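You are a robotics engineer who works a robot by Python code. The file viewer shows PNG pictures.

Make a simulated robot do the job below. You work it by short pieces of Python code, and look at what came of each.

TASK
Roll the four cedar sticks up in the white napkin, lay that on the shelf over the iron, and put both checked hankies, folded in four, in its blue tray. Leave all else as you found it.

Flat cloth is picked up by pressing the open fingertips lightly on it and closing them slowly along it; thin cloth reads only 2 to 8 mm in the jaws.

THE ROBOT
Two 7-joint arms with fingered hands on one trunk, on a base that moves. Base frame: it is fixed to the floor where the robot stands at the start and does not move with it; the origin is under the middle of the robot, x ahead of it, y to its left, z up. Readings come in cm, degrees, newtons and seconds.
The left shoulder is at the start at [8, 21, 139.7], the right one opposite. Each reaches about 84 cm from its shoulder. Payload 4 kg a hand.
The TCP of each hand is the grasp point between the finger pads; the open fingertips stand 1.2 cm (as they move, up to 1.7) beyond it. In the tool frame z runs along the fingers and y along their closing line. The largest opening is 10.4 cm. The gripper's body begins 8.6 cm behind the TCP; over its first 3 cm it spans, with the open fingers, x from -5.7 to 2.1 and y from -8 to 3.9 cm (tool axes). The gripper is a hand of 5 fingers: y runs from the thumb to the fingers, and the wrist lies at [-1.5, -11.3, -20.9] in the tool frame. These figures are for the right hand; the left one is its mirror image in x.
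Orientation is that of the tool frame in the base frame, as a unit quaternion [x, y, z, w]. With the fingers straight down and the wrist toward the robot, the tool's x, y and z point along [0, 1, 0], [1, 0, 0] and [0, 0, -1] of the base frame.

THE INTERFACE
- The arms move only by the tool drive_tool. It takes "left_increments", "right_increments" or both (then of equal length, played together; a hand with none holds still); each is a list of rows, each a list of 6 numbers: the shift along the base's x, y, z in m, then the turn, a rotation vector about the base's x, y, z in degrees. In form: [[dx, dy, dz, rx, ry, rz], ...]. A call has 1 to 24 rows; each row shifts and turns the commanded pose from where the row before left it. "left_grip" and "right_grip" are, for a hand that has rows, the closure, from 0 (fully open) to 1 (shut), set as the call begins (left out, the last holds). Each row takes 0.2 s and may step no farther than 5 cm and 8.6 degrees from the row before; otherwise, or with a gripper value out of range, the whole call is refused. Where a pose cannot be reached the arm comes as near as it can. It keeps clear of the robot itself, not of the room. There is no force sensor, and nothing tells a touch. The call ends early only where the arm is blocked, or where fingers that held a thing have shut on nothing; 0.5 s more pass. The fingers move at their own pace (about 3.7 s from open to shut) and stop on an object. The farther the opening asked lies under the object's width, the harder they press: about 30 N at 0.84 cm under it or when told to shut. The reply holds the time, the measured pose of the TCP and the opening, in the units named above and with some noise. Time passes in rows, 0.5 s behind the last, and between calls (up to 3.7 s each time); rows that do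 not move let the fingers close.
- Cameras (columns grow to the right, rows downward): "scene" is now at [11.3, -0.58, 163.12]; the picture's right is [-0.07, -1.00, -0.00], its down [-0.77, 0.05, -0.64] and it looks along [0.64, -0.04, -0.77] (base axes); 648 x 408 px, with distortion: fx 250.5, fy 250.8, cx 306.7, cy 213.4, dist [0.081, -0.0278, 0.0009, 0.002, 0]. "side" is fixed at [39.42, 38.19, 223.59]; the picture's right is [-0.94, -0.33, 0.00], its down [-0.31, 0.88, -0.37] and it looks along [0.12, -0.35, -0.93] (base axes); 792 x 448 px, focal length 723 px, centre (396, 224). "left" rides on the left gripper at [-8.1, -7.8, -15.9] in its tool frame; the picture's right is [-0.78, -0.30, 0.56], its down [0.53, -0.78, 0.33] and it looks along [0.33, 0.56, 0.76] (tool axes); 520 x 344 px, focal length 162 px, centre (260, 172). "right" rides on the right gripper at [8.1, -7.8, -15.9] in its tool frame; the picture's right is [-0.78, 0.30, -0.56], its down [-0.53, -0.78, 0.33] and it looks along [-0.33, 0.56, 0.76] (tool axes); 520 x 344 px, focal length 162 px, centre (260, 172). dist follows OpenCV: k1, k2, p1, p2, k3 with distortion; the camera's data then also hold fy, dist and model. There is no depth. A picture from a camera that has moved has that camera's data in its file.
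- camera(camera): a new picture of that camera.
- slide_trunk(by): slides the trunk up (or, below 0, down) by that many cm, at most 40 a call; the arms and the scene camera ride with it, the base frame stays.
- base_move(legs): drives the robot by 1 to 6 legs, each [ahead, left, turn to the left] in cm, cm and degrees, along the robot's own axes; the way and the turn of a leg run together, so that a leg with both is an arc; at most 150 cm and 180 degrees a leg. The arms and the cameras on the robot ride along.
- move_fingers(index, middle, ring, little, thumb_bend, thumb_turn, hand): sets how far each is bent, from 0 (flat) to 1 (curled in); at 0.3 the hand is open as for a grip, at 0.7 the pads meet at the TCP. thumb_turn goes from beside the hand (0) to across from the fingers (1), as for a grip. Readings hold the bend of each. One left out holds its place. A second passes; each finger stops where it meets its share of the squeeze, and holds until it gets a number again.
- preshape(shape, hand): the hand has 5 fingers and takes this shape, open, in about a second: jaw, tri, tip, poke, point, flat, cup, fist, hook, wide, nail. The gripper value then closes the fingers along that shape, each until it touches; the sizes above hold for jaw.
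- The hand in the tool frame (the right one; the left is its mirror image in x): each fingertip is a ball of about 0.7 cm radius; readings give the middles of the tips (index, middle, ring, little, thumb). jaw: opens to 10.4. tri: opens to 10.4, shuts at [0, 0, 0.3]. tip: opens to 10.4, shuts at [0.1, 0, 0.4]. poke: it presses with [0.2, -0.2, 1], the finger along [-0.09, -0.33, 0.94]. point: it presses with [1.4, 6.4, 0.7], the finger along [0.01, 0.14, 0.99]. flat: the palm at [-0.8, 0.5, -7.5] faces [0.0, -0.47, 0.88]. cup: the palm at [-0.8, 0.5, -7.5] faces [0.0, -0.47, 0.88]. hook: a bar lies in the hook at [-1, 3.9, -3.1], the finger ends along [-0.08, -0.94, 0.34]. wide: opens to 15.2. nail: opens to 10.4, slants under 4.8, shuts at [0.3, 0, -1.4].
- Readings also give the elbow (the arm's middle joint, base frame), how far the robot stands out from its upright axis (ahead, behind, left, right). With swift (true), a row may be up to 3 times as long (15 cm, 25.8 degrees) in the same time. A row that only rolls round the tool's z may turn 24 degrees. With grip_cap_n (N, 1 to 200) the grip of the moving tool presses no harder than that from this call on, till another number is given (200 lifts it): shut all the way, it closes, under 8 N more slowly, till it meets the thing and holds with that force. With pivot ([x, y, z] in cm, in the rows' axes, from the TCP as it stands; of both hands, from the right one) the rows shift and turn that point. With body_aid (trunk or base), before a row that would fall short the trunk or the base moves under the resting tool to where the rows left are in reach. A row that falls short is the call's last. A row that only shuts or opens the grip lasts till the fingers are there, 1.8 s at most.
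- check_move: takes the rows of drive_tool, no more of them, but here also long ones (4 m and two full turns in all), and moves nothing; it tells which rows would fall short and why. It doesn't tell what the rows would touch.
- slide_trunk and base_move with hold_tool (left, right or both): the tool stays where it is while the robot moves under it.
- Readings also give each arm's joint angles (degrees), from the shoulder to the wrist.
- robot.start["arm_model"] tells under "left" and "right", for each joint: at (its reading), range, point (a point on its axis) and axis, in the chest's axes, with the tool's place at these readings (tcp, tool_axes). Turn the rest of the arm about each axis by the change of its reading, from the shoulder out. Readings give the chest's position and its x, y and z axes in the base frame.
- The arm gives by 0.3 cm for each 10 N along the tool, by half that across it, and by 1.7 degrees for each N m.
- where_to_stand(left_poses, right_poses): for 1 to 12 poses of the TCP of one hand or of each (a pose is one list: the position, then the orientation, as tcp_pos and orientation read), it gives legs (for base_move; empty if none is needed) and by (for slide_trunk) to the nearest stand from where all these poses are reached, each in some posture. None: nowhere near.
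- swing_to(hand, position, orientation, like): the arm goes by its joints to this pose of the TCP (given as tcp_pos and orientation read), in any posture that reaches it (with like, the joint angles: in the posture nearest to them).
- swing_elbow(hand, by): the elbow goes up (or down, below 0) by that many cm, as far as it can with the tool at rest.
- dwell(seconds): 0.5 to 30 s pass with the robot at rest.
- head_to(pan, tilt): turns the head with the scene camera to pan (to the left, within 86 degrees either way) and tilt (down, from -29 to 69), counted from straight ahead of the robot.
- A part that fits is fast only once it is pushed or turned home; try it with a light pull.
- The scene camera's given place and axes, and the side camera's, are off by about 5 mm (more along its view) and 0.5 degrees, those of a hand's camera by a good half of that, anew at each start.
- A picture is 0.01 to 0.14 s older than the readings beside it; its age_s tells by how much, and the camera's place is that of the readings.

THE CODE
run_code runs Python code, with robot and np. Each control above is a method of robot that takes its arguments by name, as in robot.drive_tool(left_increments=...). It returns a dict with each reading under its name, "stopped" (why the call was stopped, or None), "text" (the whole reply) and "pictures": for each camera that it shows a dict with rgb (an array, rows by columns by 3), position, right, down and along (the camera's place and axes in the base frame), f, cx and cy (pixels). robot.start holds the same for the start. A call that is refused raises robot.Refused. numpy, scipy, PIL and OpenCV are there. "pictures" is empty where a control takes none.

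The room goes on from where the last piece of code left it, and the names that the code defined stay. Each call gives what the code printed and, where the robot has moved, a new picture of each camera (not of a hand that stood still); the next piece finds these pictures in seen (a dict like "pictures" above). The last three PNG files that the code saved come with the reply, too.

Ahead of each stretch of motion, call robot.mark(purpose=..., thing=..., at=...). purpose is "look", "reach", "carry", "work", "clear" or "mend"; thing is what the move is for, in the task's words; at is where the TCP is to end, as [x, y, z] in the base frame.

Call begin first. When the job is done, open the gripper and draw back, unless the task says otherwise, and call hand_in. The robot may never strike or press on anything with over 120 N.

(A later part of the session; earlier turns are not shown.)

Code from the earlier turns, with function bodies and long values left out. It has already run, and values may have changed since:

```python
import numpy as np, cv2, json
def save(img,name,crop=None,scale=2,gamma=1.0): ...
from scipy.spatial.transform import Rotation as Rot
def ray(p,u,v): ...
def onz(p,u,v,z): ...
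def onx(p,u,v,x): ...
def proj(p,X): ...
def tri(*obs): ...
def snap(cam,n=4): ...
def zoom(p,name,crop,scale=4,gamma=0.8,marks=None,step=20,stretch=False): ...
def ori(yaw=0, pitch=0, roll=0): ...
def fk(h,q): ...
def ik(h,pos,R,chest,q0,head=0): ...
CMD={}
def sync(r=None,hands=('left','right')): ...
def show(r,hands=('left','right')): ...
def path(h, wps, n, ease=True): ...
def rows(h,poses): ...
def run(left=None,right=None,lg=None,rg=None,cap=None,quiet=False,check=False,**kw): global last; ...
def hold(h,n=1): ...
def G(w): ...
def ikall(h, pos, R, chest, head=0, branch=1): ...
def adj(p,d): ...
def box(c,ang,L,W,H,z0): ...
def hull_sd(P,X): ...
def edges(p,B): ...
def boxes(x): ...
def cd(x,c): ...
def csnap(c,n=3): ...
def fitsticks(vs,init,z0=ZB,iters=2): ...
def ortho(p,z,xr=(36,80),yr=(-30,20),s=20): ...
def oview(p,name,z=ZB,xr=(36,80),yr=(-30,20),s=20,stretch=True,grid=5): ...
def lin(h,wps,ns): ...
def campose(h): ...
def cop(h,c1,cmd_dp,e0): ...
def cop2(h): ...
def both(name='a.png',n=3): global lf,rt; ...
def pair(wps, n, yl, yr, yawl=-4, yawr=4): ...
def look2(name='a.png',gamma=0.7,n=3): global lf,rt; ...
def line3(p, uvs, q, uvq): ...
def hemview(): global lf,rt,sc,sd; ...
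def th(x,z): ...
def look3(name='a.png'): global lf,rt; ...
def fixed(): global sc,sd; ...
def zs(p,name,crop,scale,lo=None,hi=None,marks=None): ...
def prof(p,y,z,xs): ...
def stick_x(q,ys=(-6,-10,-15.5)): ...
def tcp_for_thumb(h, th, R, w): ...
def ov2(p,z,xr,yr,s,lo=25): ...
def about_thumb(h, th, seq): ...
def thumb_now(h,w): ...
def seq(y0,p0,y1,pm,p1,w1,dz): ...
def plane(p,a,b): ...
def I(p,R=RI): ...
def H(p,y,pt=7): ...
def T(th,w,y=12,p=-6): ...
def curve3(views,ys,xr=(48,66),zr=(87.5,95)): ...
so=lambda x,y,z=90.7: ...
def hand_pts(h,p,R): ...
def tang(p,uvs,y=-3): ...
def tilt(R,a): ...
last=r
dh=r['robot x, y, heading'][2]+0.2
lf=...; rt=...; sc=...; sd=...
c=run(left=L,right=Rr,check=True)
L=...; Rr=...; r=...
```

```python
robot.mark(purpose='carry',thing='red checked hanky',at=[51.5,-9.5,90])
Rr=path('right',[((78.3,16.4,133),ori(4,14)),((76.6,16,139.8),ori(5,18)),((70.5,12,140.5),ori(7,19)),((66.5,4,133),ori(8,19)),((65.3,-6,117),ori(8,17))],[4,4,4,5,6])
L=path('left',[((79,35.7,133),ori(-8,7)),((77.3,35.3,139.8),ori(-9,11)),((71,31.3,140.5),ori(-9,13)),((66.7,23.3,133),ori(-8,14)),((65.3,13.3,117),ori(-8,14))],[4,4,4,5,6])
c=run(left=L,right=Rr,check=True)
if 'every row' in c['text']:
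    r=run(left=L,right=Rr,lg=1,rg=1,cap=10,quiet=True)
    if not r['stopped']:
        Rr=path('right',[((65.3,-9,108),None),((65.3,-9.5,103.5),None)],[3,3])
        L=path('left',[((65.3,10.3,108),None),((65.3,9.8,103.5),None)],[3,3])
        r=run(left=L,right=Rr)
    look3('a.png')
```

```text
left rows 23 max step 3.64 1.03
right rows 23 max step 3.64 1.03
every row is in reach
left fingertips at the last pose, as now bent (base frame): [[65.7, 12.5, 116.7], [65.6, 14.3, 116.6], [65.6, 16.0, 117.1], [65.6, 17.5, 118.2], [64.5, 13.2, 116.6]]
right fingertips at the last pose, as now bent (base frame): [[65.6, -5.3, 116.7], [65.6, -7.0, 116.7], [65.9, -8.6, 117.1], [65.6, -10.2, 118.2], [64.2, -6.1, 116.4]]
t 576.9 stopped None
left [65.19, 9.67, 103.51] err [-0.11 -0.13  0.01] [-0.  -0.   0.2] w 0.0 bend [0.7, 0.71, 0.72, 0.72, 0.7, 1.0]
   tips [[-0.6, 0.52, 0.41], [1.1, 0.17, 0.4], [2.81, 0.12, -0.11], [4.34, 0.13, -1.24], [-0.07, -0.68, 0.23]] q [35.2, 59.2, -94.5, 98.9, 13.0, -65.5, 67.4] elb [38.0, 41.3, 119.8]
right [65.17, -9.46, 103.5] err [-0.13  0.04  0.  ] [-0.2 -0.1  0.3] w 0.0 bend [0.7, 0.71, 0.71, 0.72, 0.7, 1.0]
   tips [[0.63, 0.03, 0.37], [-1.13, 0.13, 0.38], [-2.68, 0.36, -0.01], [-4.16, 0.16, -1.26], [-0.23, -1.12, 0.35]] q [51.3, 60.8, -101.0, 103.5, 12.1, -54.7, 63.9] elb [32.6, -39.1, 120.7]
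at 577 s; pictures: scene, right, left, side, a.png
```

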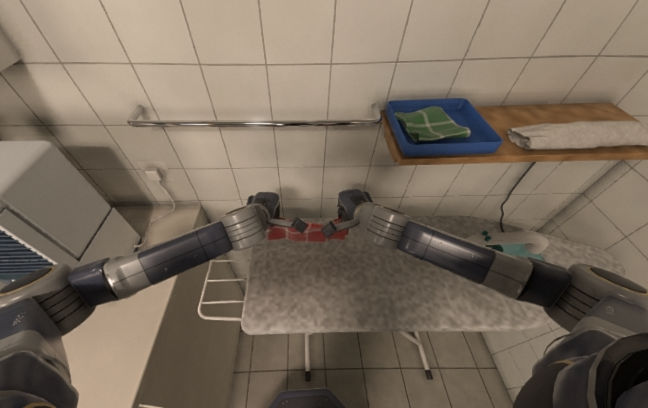

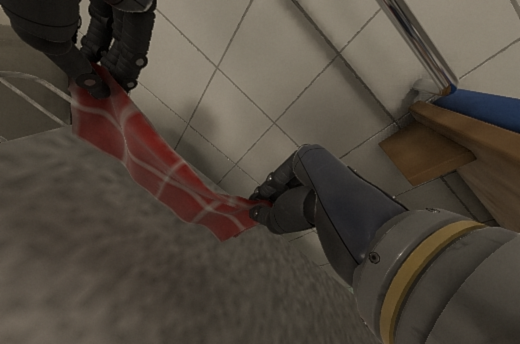

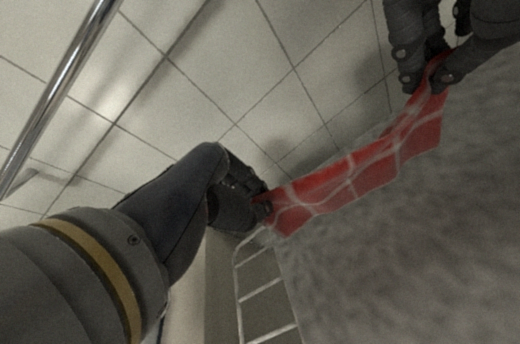

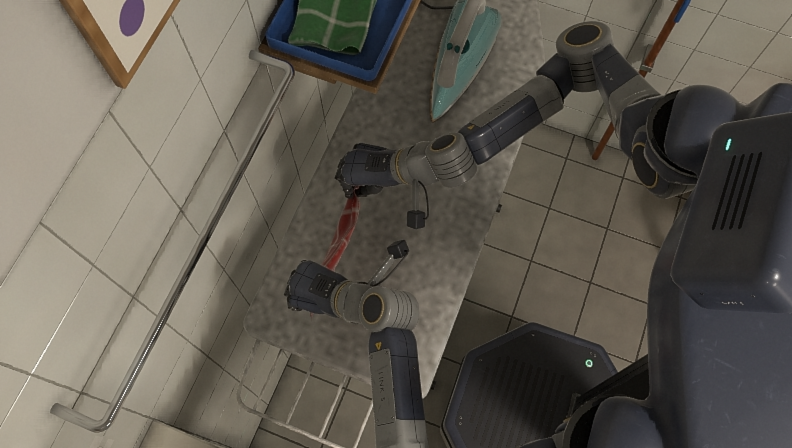

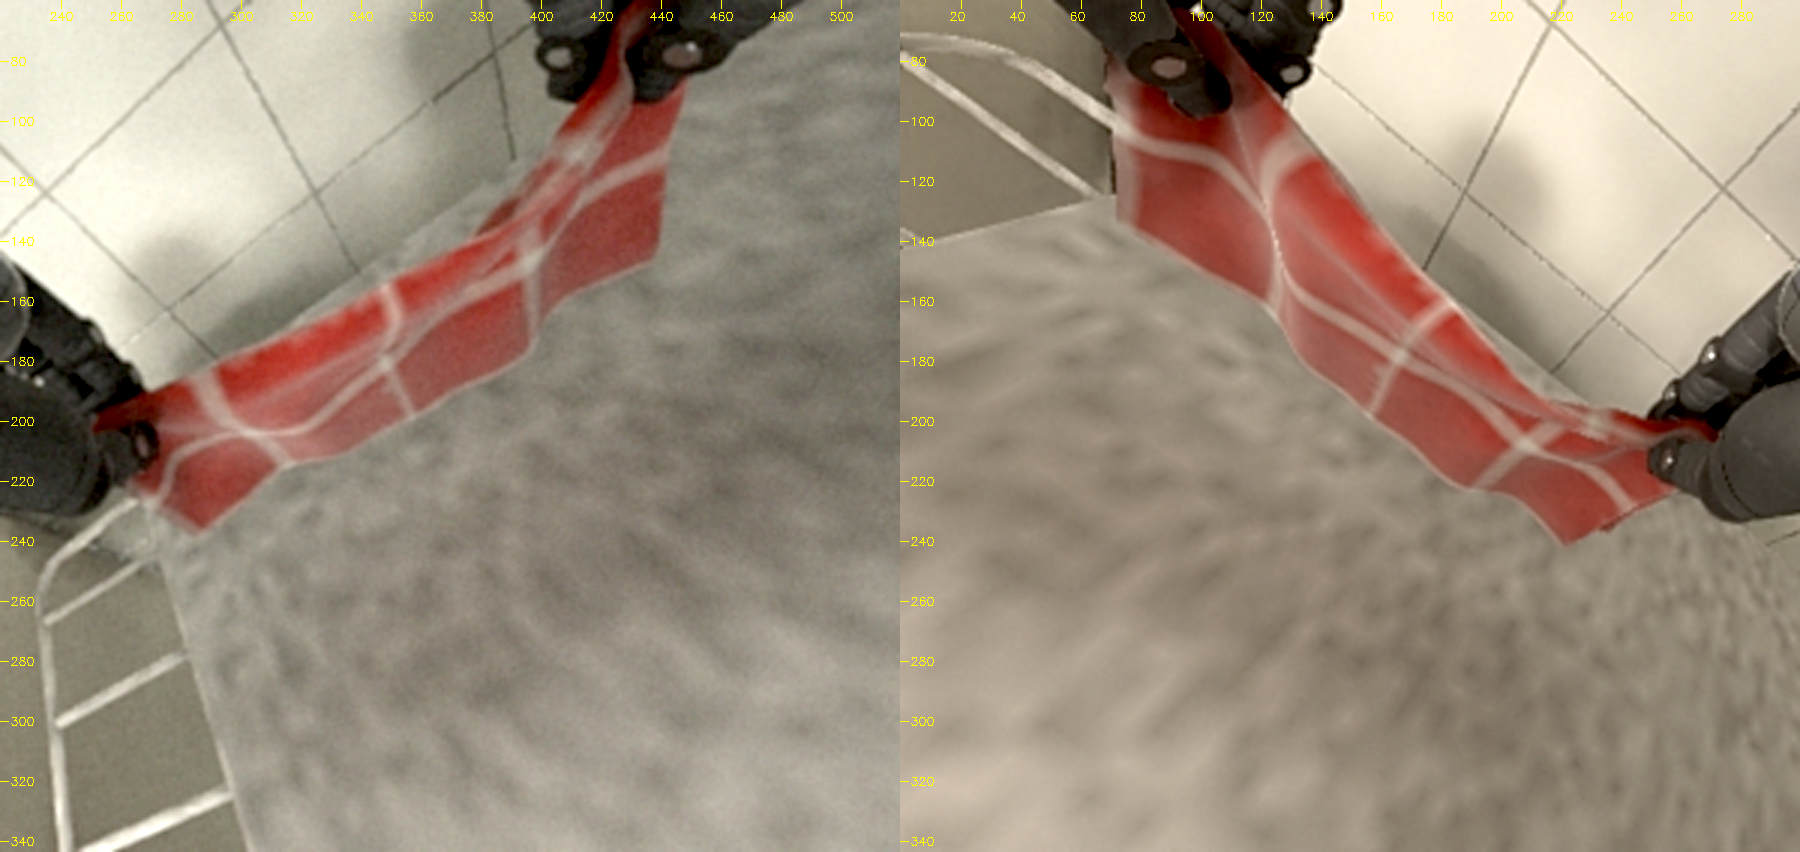

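```python
Rr=path('right',[((65.0,-9.65,101.0),None),((62.5,-9.7,98.5),ori(8,19)),((57,-9.7,94.0),ori(8,20)),((53.0,-9.7,91.1),ori(8,18)),((51.6,-9.7,89.9),ori(8,15))],[2,3,5,4,3])
L=path('left',[((65.0,9.95,101.0),None),((62.5,10.0,98.5),ori(-8,17)),((57,10.0,94.0),ori(-8,20)),((53.0,10.0,91.1),ori(-8,18)),((51.6,10.0,89.9),ori(-8,15))],[2,3,5,4,3])
c=run(left=L,right=Rr,check=True)
if 'every row' in c['text']:
    r=run(left=L,right=Rr)
    look2('a.png',n=1); sd=csnap('side',2); oview(sd,'b.png',88.3,(42,72),(-20,18),28,True)
```

```text
left rows 17 max step 1.48 1.0
right rows 17 max step 1.48 1.0
every row is in reach
left fingertips at the last pose, as now bent (base frame): [[51.9, 9.3, 89.6], [51.9, 11.0, 89.5], [51.9, 12.7, 90.0], [51.9, 14.2, 91.1], [50.8, 9.9, 89.5]]
right fingertips at the last pose, as now bent (base frame): [[51.6, -9.1, 89.5], [51.8, -10.8, 89.5], [52.3, -12.3, 90.0], [52.0, -13.9, 91.1], [50.6, -10.1, 89.2]]
t 580.8 stopped None
left [51.42, 9.92, 89.87] err [-0.18 -0.08 -0.03] [0.1 0.1 0.1] w 0.0 bend [0.7, 0.71, 0.72, 0.72, 0.7, 1.0]
   tips [[-0.6, 0.52, 0.41], [1.1, 0.17, 0.4], [2.81, 0.12, -0.11], [4.34, 0.13, -1.24], [-0.07, -0.68, 0.23]] q [55.2, 40.2, -130.2, 102.3, -23.7, -63.3, 87.2] elb [28.5, 42.4, 112.9]
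right [51.47, -9.66, 89.92] err [-0.13  0.04  0.02] [ 0.2 -0.4  0.4] w 0.0 bend [0.7, 0.71, 0.71, 0.72, 0.7, 1.0]
   tips [[0.63, 0.03, 0.37], [-1.13, 0.13, 0.38], [-2.68, 0.36, -0.01], [-4.16, 0.16, -1.26], [-0.23, -1.12, 0.35]] q [79.3, 43.5, -137.6, 105.8, -25.3, -47.8, 78.6] elb [20.4, -38.8, 114.2]
at 581 s; pictures: scene, right, left, side, a.png, b.png
```

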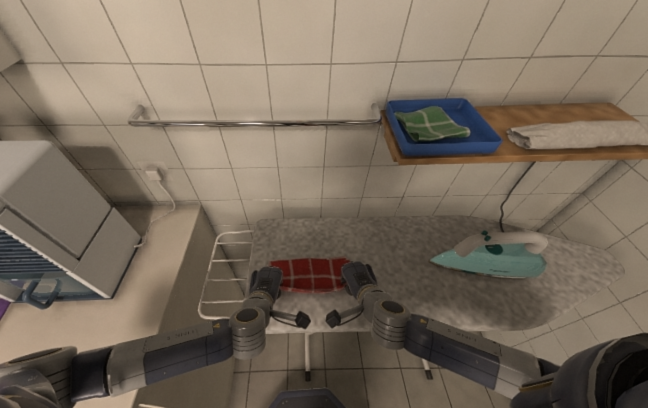

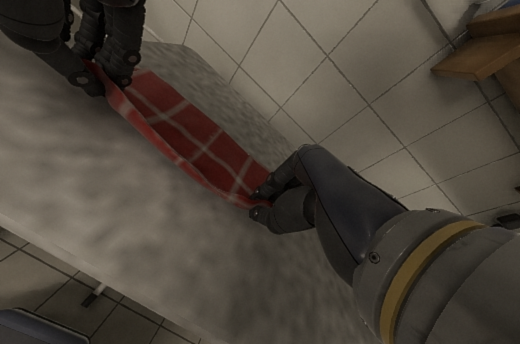

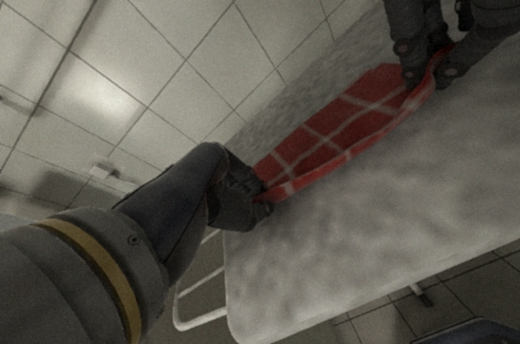

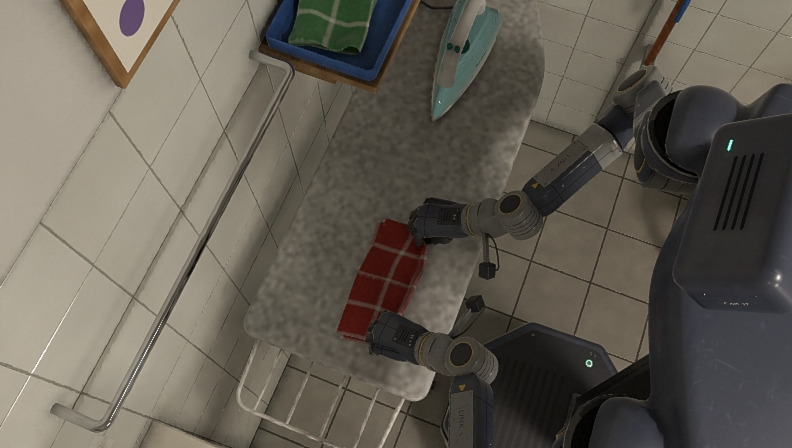

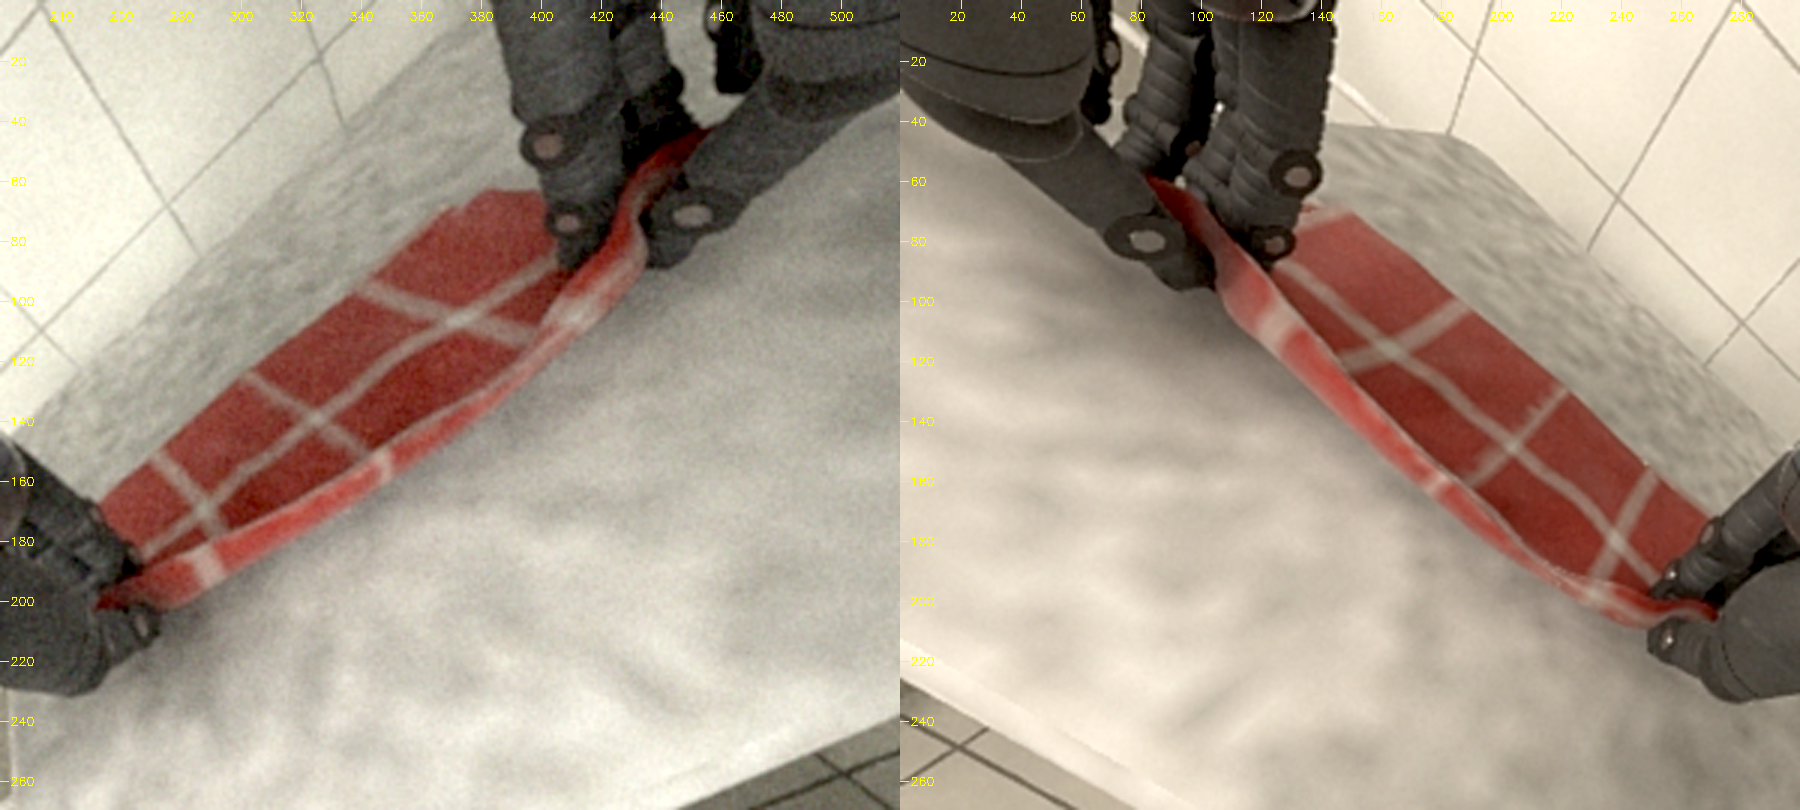

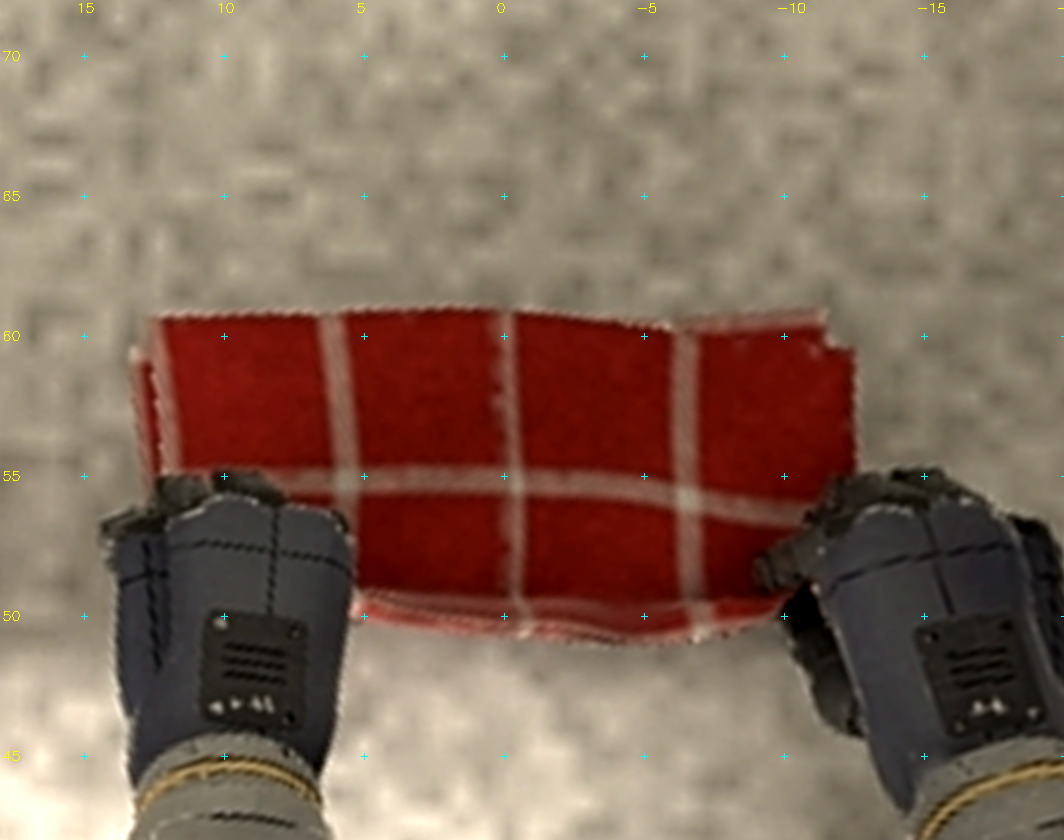

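```python
robot.mark(purpose='clear',thing='red checked hanky',at=[47.8,-9.7,89.8])
Rr=lin('right',[((50.9,-9.7,89.85),ori(8,10)),((49.6,-9.7,89.8),ori(8,3)),((47.8,-9.7,89.8),ori(8,0))],[3,3,3])
L=lin('left',[((50.9,10,89.85),ori(-8,10)),((49.6,10,89.8),ori(-8,3)),((47.8,10,89.8),ori(-8,0))],[3,3,3])
c=run(left=L,right=Rr,check=True)
if 'every row' in c['text']:
    r=run(left=L,right=Rr,lg=G(2.4),rg=G(2.4),quiet=True)
    robot.mark(purpose='reach',thing='left end of the red checked hanky',at=[54.8,11.2,88.9])
    Rr=path('right',[((47.8,-9.6,93),ori(14,0)),((51,-4,97),ori(50,0)),((54.8,9.5,94),ori(92,-2))],[3,6,7])
    L=path('left',[((47.5,11,93),None),((47,21,101),None),((47,26,104),ori(-8,2))],[3,6,7])
    c=run(left=L,right=Rr,check=True)
    if 'every row' in c['text']:
        r=run(left=L,right=Rr,rg=G(3.9))
    lf=csnap('left',2); rt=csnap('right',2); sd=csnap('side',2); sc=csnap('scene',2)
    zoom(rt,'a.png',(120,120,320,344),5,gamma=0.6,step=10); oview(sd,'b.png',88.3,(40,70),(-20,18),28,True); zoom(lf,'c.png',(260,20,520,240),5,gamma=0.6,step=10)
```

```text
left rows 9 max step 0.6 2.33
right rows 9 max step 0.6 2.33
every row is in reach
left fingertips at the last pose, as now bent (base frame): [[48.1, 9.3, 89.3], [48.0, 11.0, 89.3], [48.1, 12.7, 89.8], [48.4, 14.2, 90.9], [46.9, 9.9, 89.5]]
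right fingertips at the last pose, as now bent (base frame): [[47.7, -9.1, 89.4], [48.0, -10.8, 89.4], [48.5, -12.3, 89.8], [48.5, -13.8, 91.0], [46.6, -10.1, 89.3]]
left rows 16 max step 2.58 0.29
right rows 16 max step 2.63 6.01
every row is in reach
left fingertips at the last pose, as now bent (base frame): [[48.7, 25.1, 103.6], [48.9, 26.8, 103.6], [49.2, 28.4, 104.0], [49.6, 29.9, 105.2], [44.9, 26.2, 103.6]]
right fingertips at the last pose, as now bent (base frame): [[54.0, 11.3, 93.5], [55.7, 11.4, 93.5], [57.4, 11.6, 93.9], [58.8, 11.8, 95.1], [54.8, 7.4, 93.7]]
t 587.5 stopped None
left [46.94, 25.95, 103.91] err [-0.06 -0.05 -0.09] [0.1 0.1 0.1] w 2.46 bend [0.61, 0.6, 0.61, 0.61, 0.61, 1.0]
   tips [[-0.61, 1.91, 0.35], [1.06, 1.93, 0.36], [2.74, 2.0, 0.03], [4.3, 2.27, -1.19], [0.05, -2.04, 0.32]] q [85.3, 75.0, -117.4, 133.0, 27.2, -56.8, 58.3] elb [18.8, 54.1, 128.0]
right [54.74, 9.52, 93.97] err [-0.06  0.02 -0.03] [0.3 0.3 0.4] w 3.73 bend [0.55, 0.55, 0.55, 0.55, 0.56, 1.0]
   tips [[0.6, 2.73, 0.35], [-1.15, 2.68, 0.35], [-2.85, 2.72, 0.06], [-4.25, 2.95, -1.16], [0.01, -2.68, 0.3]] q [14.1, 75.5, -112.8, 71.9, 111.7, -36.4, -49.6] elb [45.7, -26.2, 128.1]
at 588 s; pictures: scene, right, left, side, a.png, b.png, c.png
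```

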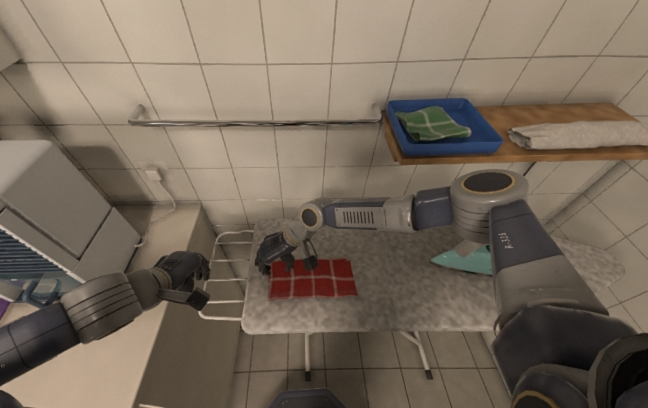

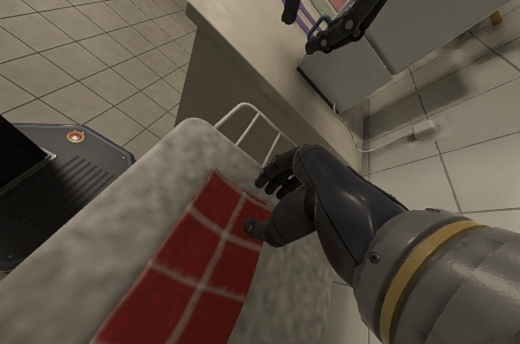

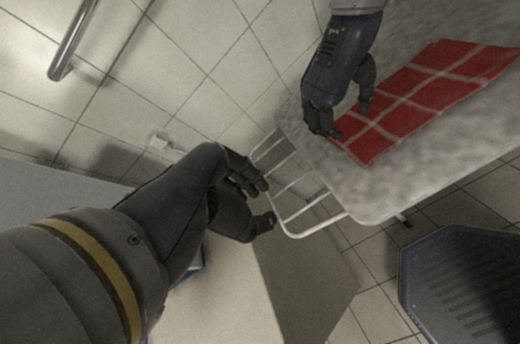

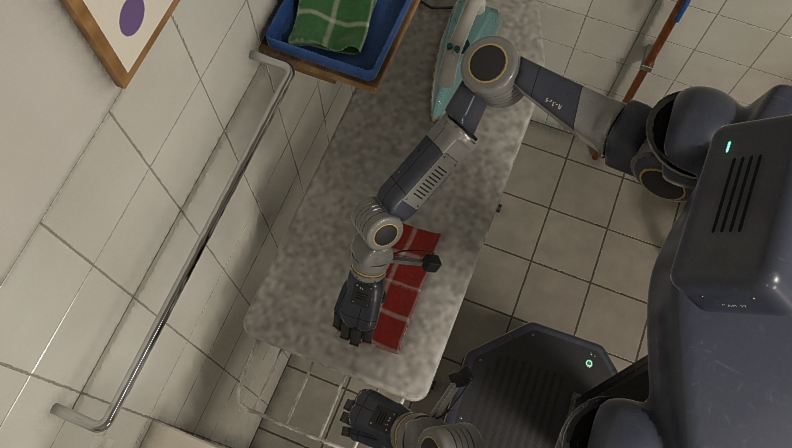

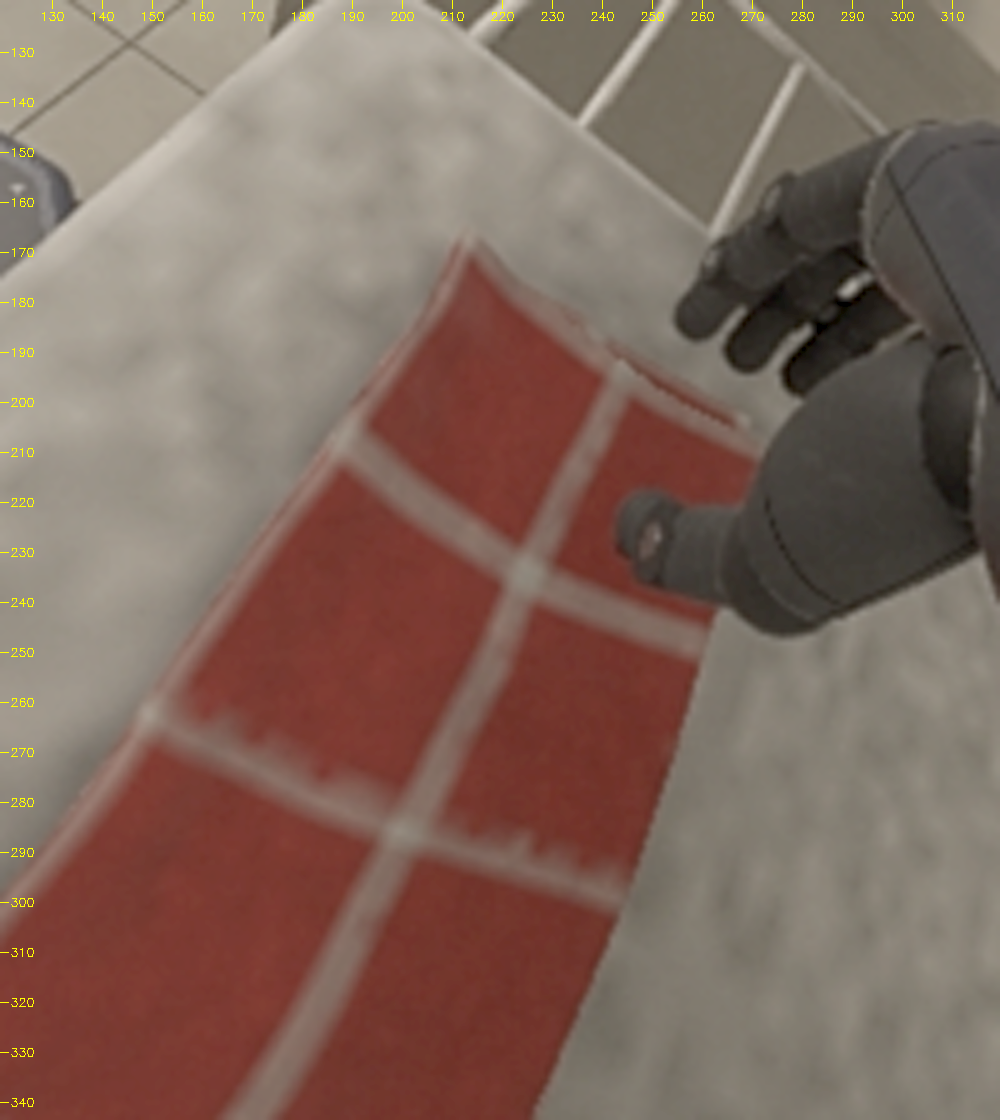

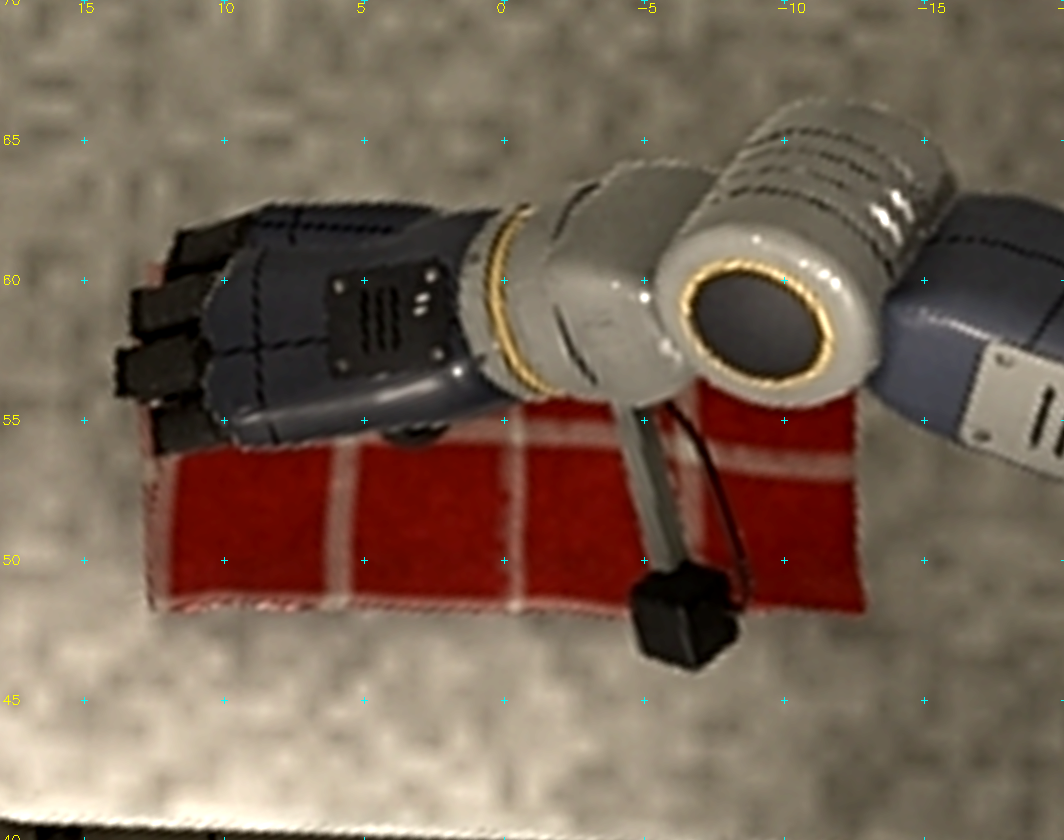

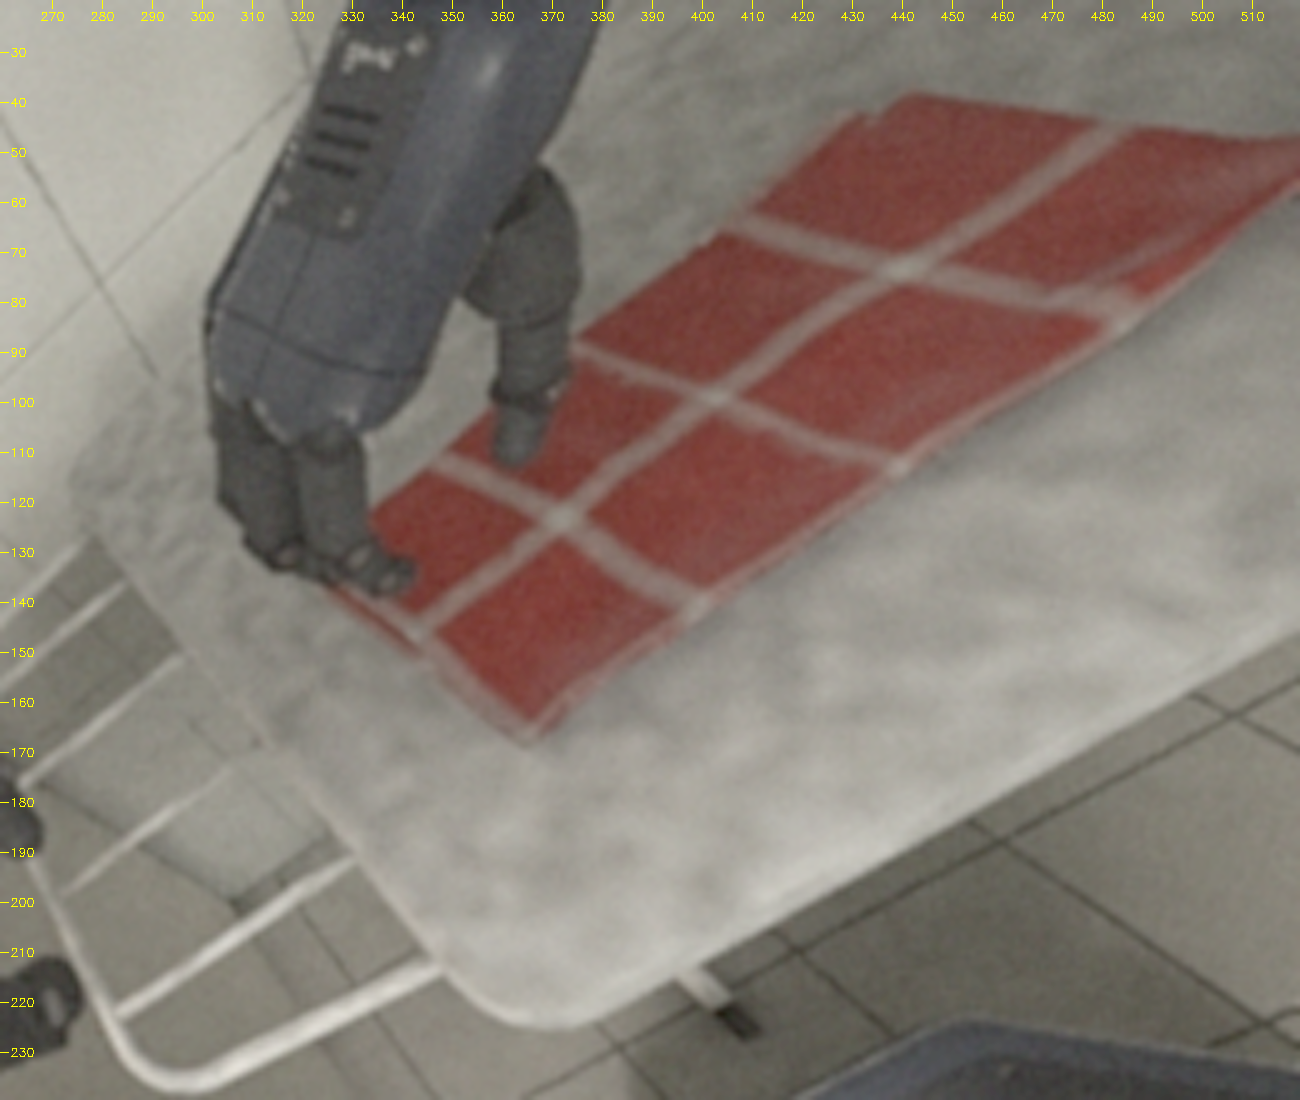

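```python
for uv in [(213,167),(243,191),(243,188),(269,203)]: print(uv,onz(rt,*uv,88.3).round(1))
for uv in [(343,147),(342,152)]: print(uv,onz(lf,*uv,88.3).round(1))
Rp=ori(92,-2)
Rr=path('right',[((54.4,11.4,90.2),Rp),((54.4,11.5,88.92),None)],[4,2])
r=run(right=Rr)
Rr=lin('right',[((54.45,10.0,88.92),None),(None,None)],[7,1])
r=run(right=Rr,rg=1,cap=10)
robot.mark(purpose='work',thing='red checked hanky',at=[54.3,-10.5,90])
Rr=path('right',[((54.45,9.7,90.6),None),((54.45,8.0,93),ori(91,-6))],[3,3])
r=run(right=Rr)
rt=csnap('right',1); zoom(rt,'a.png',(160,130,320,290),7,gamma=0.6,step=10)
lf=csnap('left',2); zoom(lf,'c.png',(290,50,440,200),8,gamma=0.6,step=10)
sc=csnap('scene',2); zoom(sc,'b.png',(240,230,370,320),9,gamma=0.6,step=10)
```

```text
(213, 167) [48.6 12.8 88.3]
(243, 191) [54.3 12.3 88.3]
(243, 188) [54.1 12.7 88.3]
(269, 203) [59.4 13.1 88.3]
(343, 147) [54.3 12.1 88.3]
(342, 152) [53.6 13.  88.3]
t 589.2 stopped None
right [54.39, 11.59, 89.18] err [-0.01  0.09  0.26] [0.6 0.3 0.4] w 3.75 bend [0.56, 0.56, 0.55, 0.55, 0.56, 1.0]
   tips [[0.54, 2.63, 0.38], [-1.05, 2.65, 0.39], [-2.85, 2.72, 0.06], [-4.25, 2.95, -1.16], [0.01, -2.68, 0.3]] q [9.1, 67.7, -111.4, 63.3, 109.9, -34.6, -53.4] elb [45.2, -23.6, 124.2]
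t 591.3 stopped None
right [54.47, 10.27, 89.26] err [0.02 0.27 0.34] [0.6 0.2 0.4] w 0.0 bend [0.67, 0.71, 0.72, 0.72, 0.7, 1.0]
   tips [[0.75, 0.64, 0.46], [-1.09, 0.34, 0.51], [-2.8, -0.04, 0.03], [-4.19, 0.3, -1.17], [0.07, -0.6, 0.39]] q [11.5, 68.3, -112.7, 65.0, 110.9, -34.3, -54.7] elb [45.0, -24.7, 124.6]
t 593.0 stopped None
right [54.38, 7.96, 92.96] err [-0.07 -0.04 -0.04] [0.2 0.1 0.4] w 0.0 bend [0.67, 0.71, 0.72, 0.72, 0.7, 1.0]
   tips [[0.74, 0.6, 0.45], [-1.09, 0.34, 0.51], [-2.8, -0.04, 0.03], [-4.19, 0.3, -1.17], [-0.01, -0.56, 0.46]] q [13.4, 77.3, -116.2, 73.1, 108.6, -35.8, -44.1] elb [46.0, -25.9, 129.2]
at 593 s; pictures: scene, right, side, a.png, c.png, b.png
```

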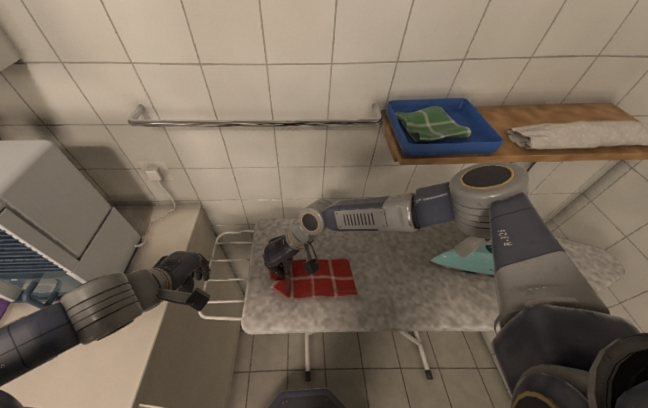

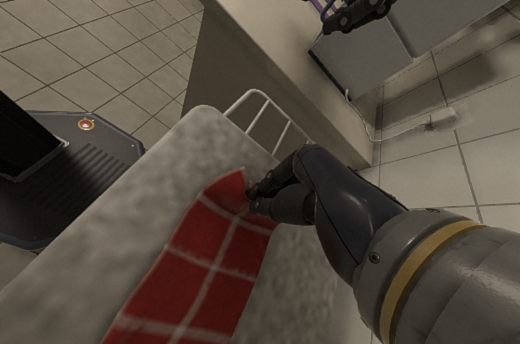

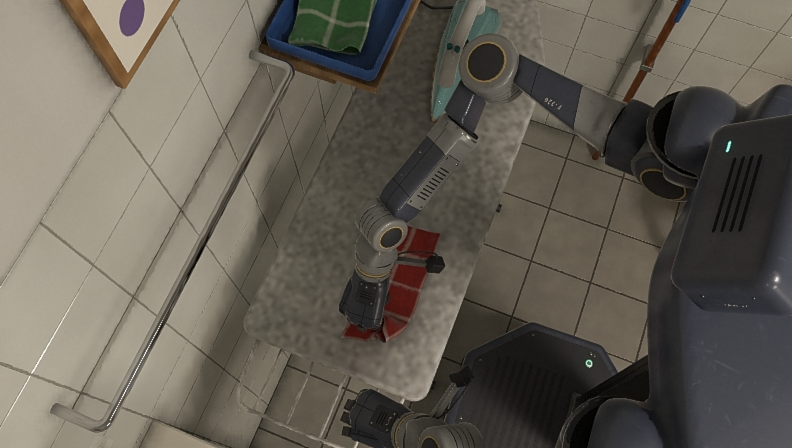

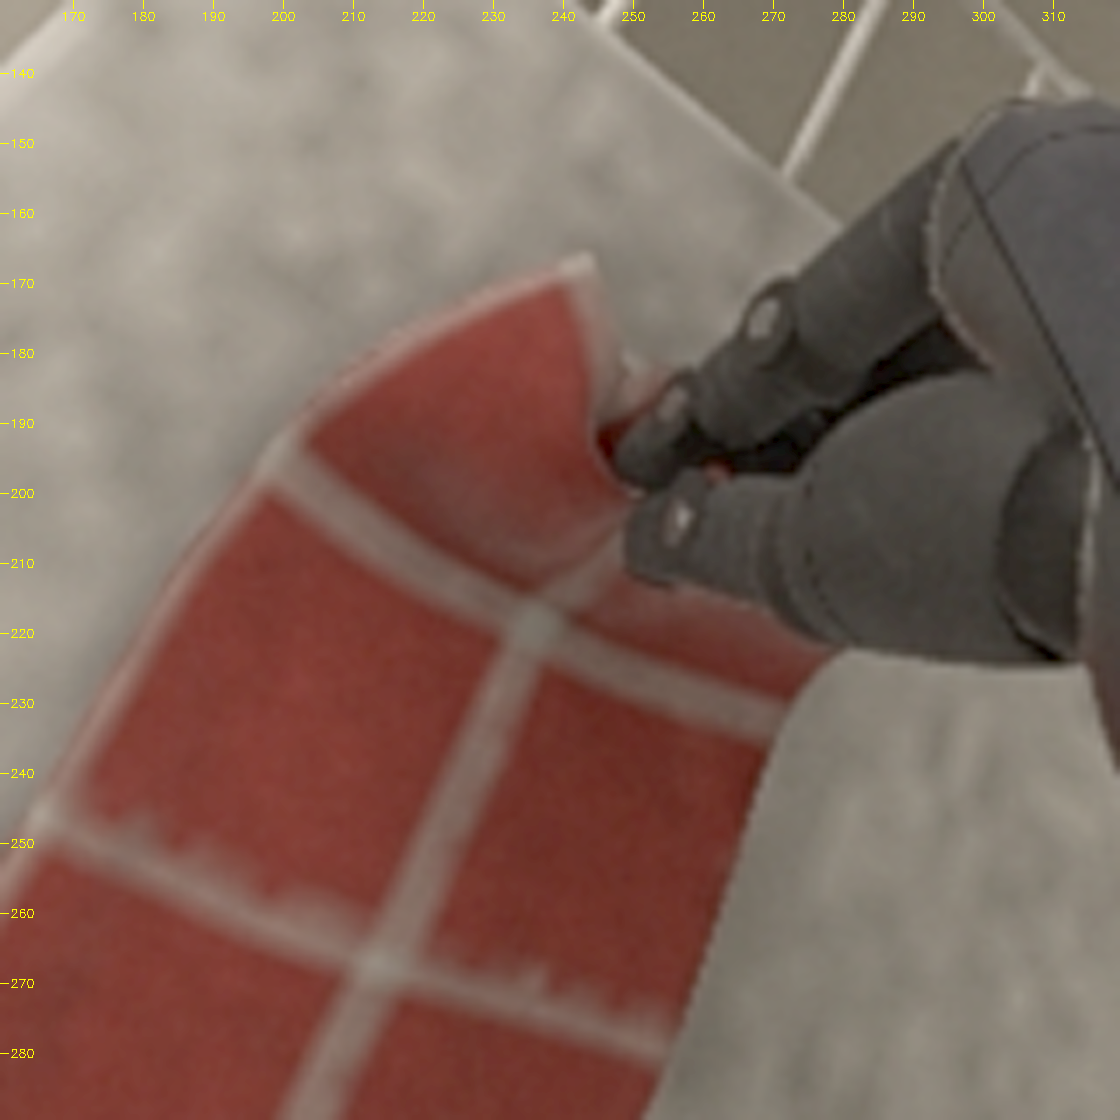

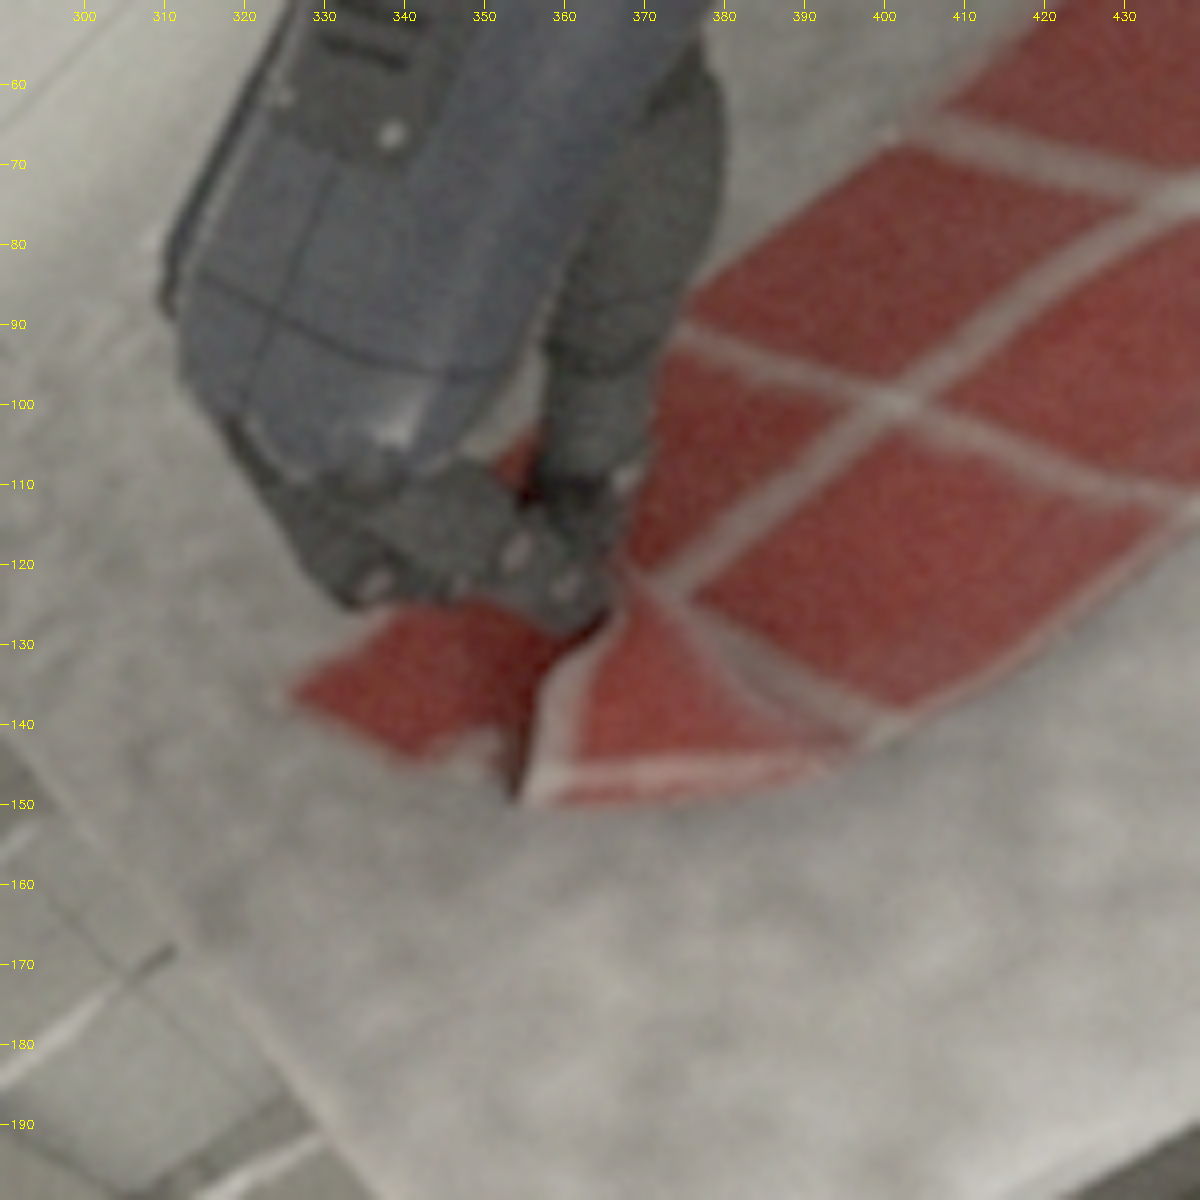

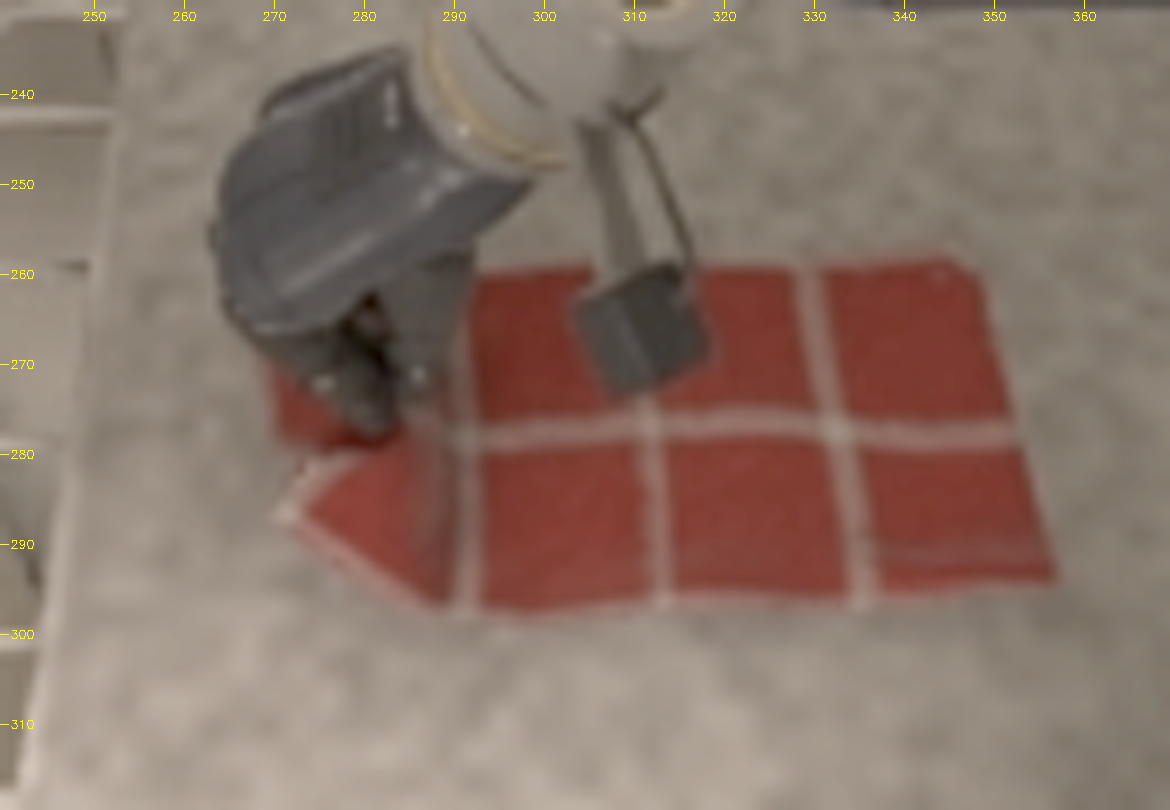

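```python
sd=csnap('side',3); oview(sd,'b.png',88.3,(44,66),(-15,18),36,True)
for uv in [(324,136),(341,146),(352,147),(338,125)]: print(uv,onz(lf,*uv,88.2).round(1))
print('fold corner',tri((lf,355,149),(rt,243,166),(sc,270.5,286.5)))
print('bump',tri((lf,349,142),(rt,249,180)))
print('cross',tri((lf,373,123),(rt,236,220),(sc,292,278)))
```

```text
(324, 136) [59.3 12.9 88.2]
(341, 146) [54.8 12.2 88.2]
(352, 147) [53.1 11.1 88.2]
(338, 125) [59.1  9.4 88.2]
fold corner (array([51.11, 11.69, 90.97]), [0.05, 0.13, 0.14])
bump (array([53.32, 11.15, 89.89]), [0.1, 0.1])
cross (array([54.38,  5.63, 88.47]), [0.15, 0.17, 0.03])
at 593 s; pictures: b.png
```

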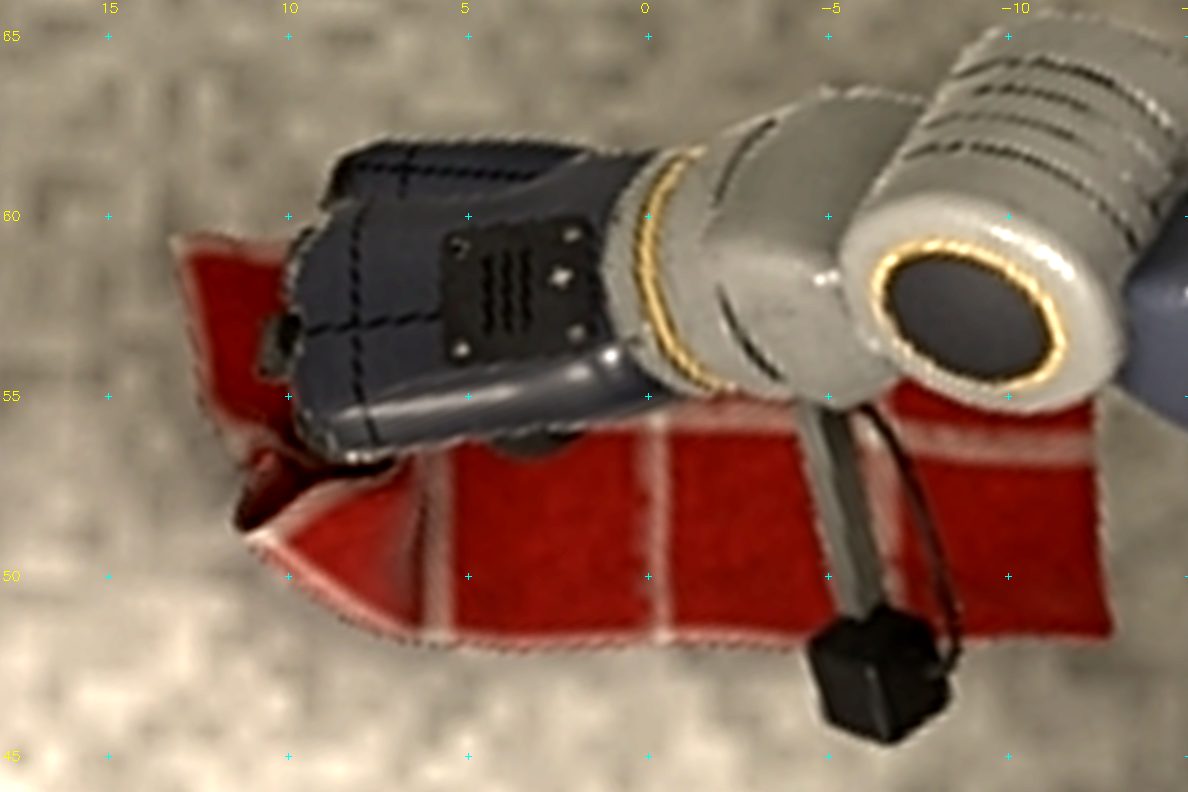

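```python
robot.mark(purpose='mend',thing='left end of the red checked hanky',at=[54.2,11.0,88.9])
Rr=path('right',[((54.3,9.3,92.3),ori(92,-4)),((54.2,11.0,91.8),ori(93,-3))],[4,5])
r=run(right=Rr,rg=G(4.5))
rt=csnap('right',2); zoom(rt,'a.png',(160,130,320,290),7,gamma=0.6,step=10)
lf=csnap('left',2); zoom(lf,'c.png',(290,50,440,200),8,gamma=0.6,step=10)
sc=csnap('scene',2); zoom(sc,'b.png',(240,230,370,320),9,gamma=0.6,step=10)
```

```text
t 595.0 stopped None
right [54.2, 11.07, 91.73] err [ 0.    0.07 -0.07] [0.1 0.2 0.4] w 4.46 bend [0.53, 0.53, 0.52, 0.53, 0.52, 1.0]
   tips [[0.65, 2.89, 0.4], [-1.15, 2.89, 0.42], [-2.68, 2.98, 0.12], [-4.17, 3.15, -1.16], [-0.03, -2.97, 0.22]] q [10.0, 72.5, -112.6, 68.0, 109.3, -36.1, -49.1] elb [45.9, -24.1, 126.6]
at 595 s; pictures: scene, right, side, a.png, c.png, b.png
```

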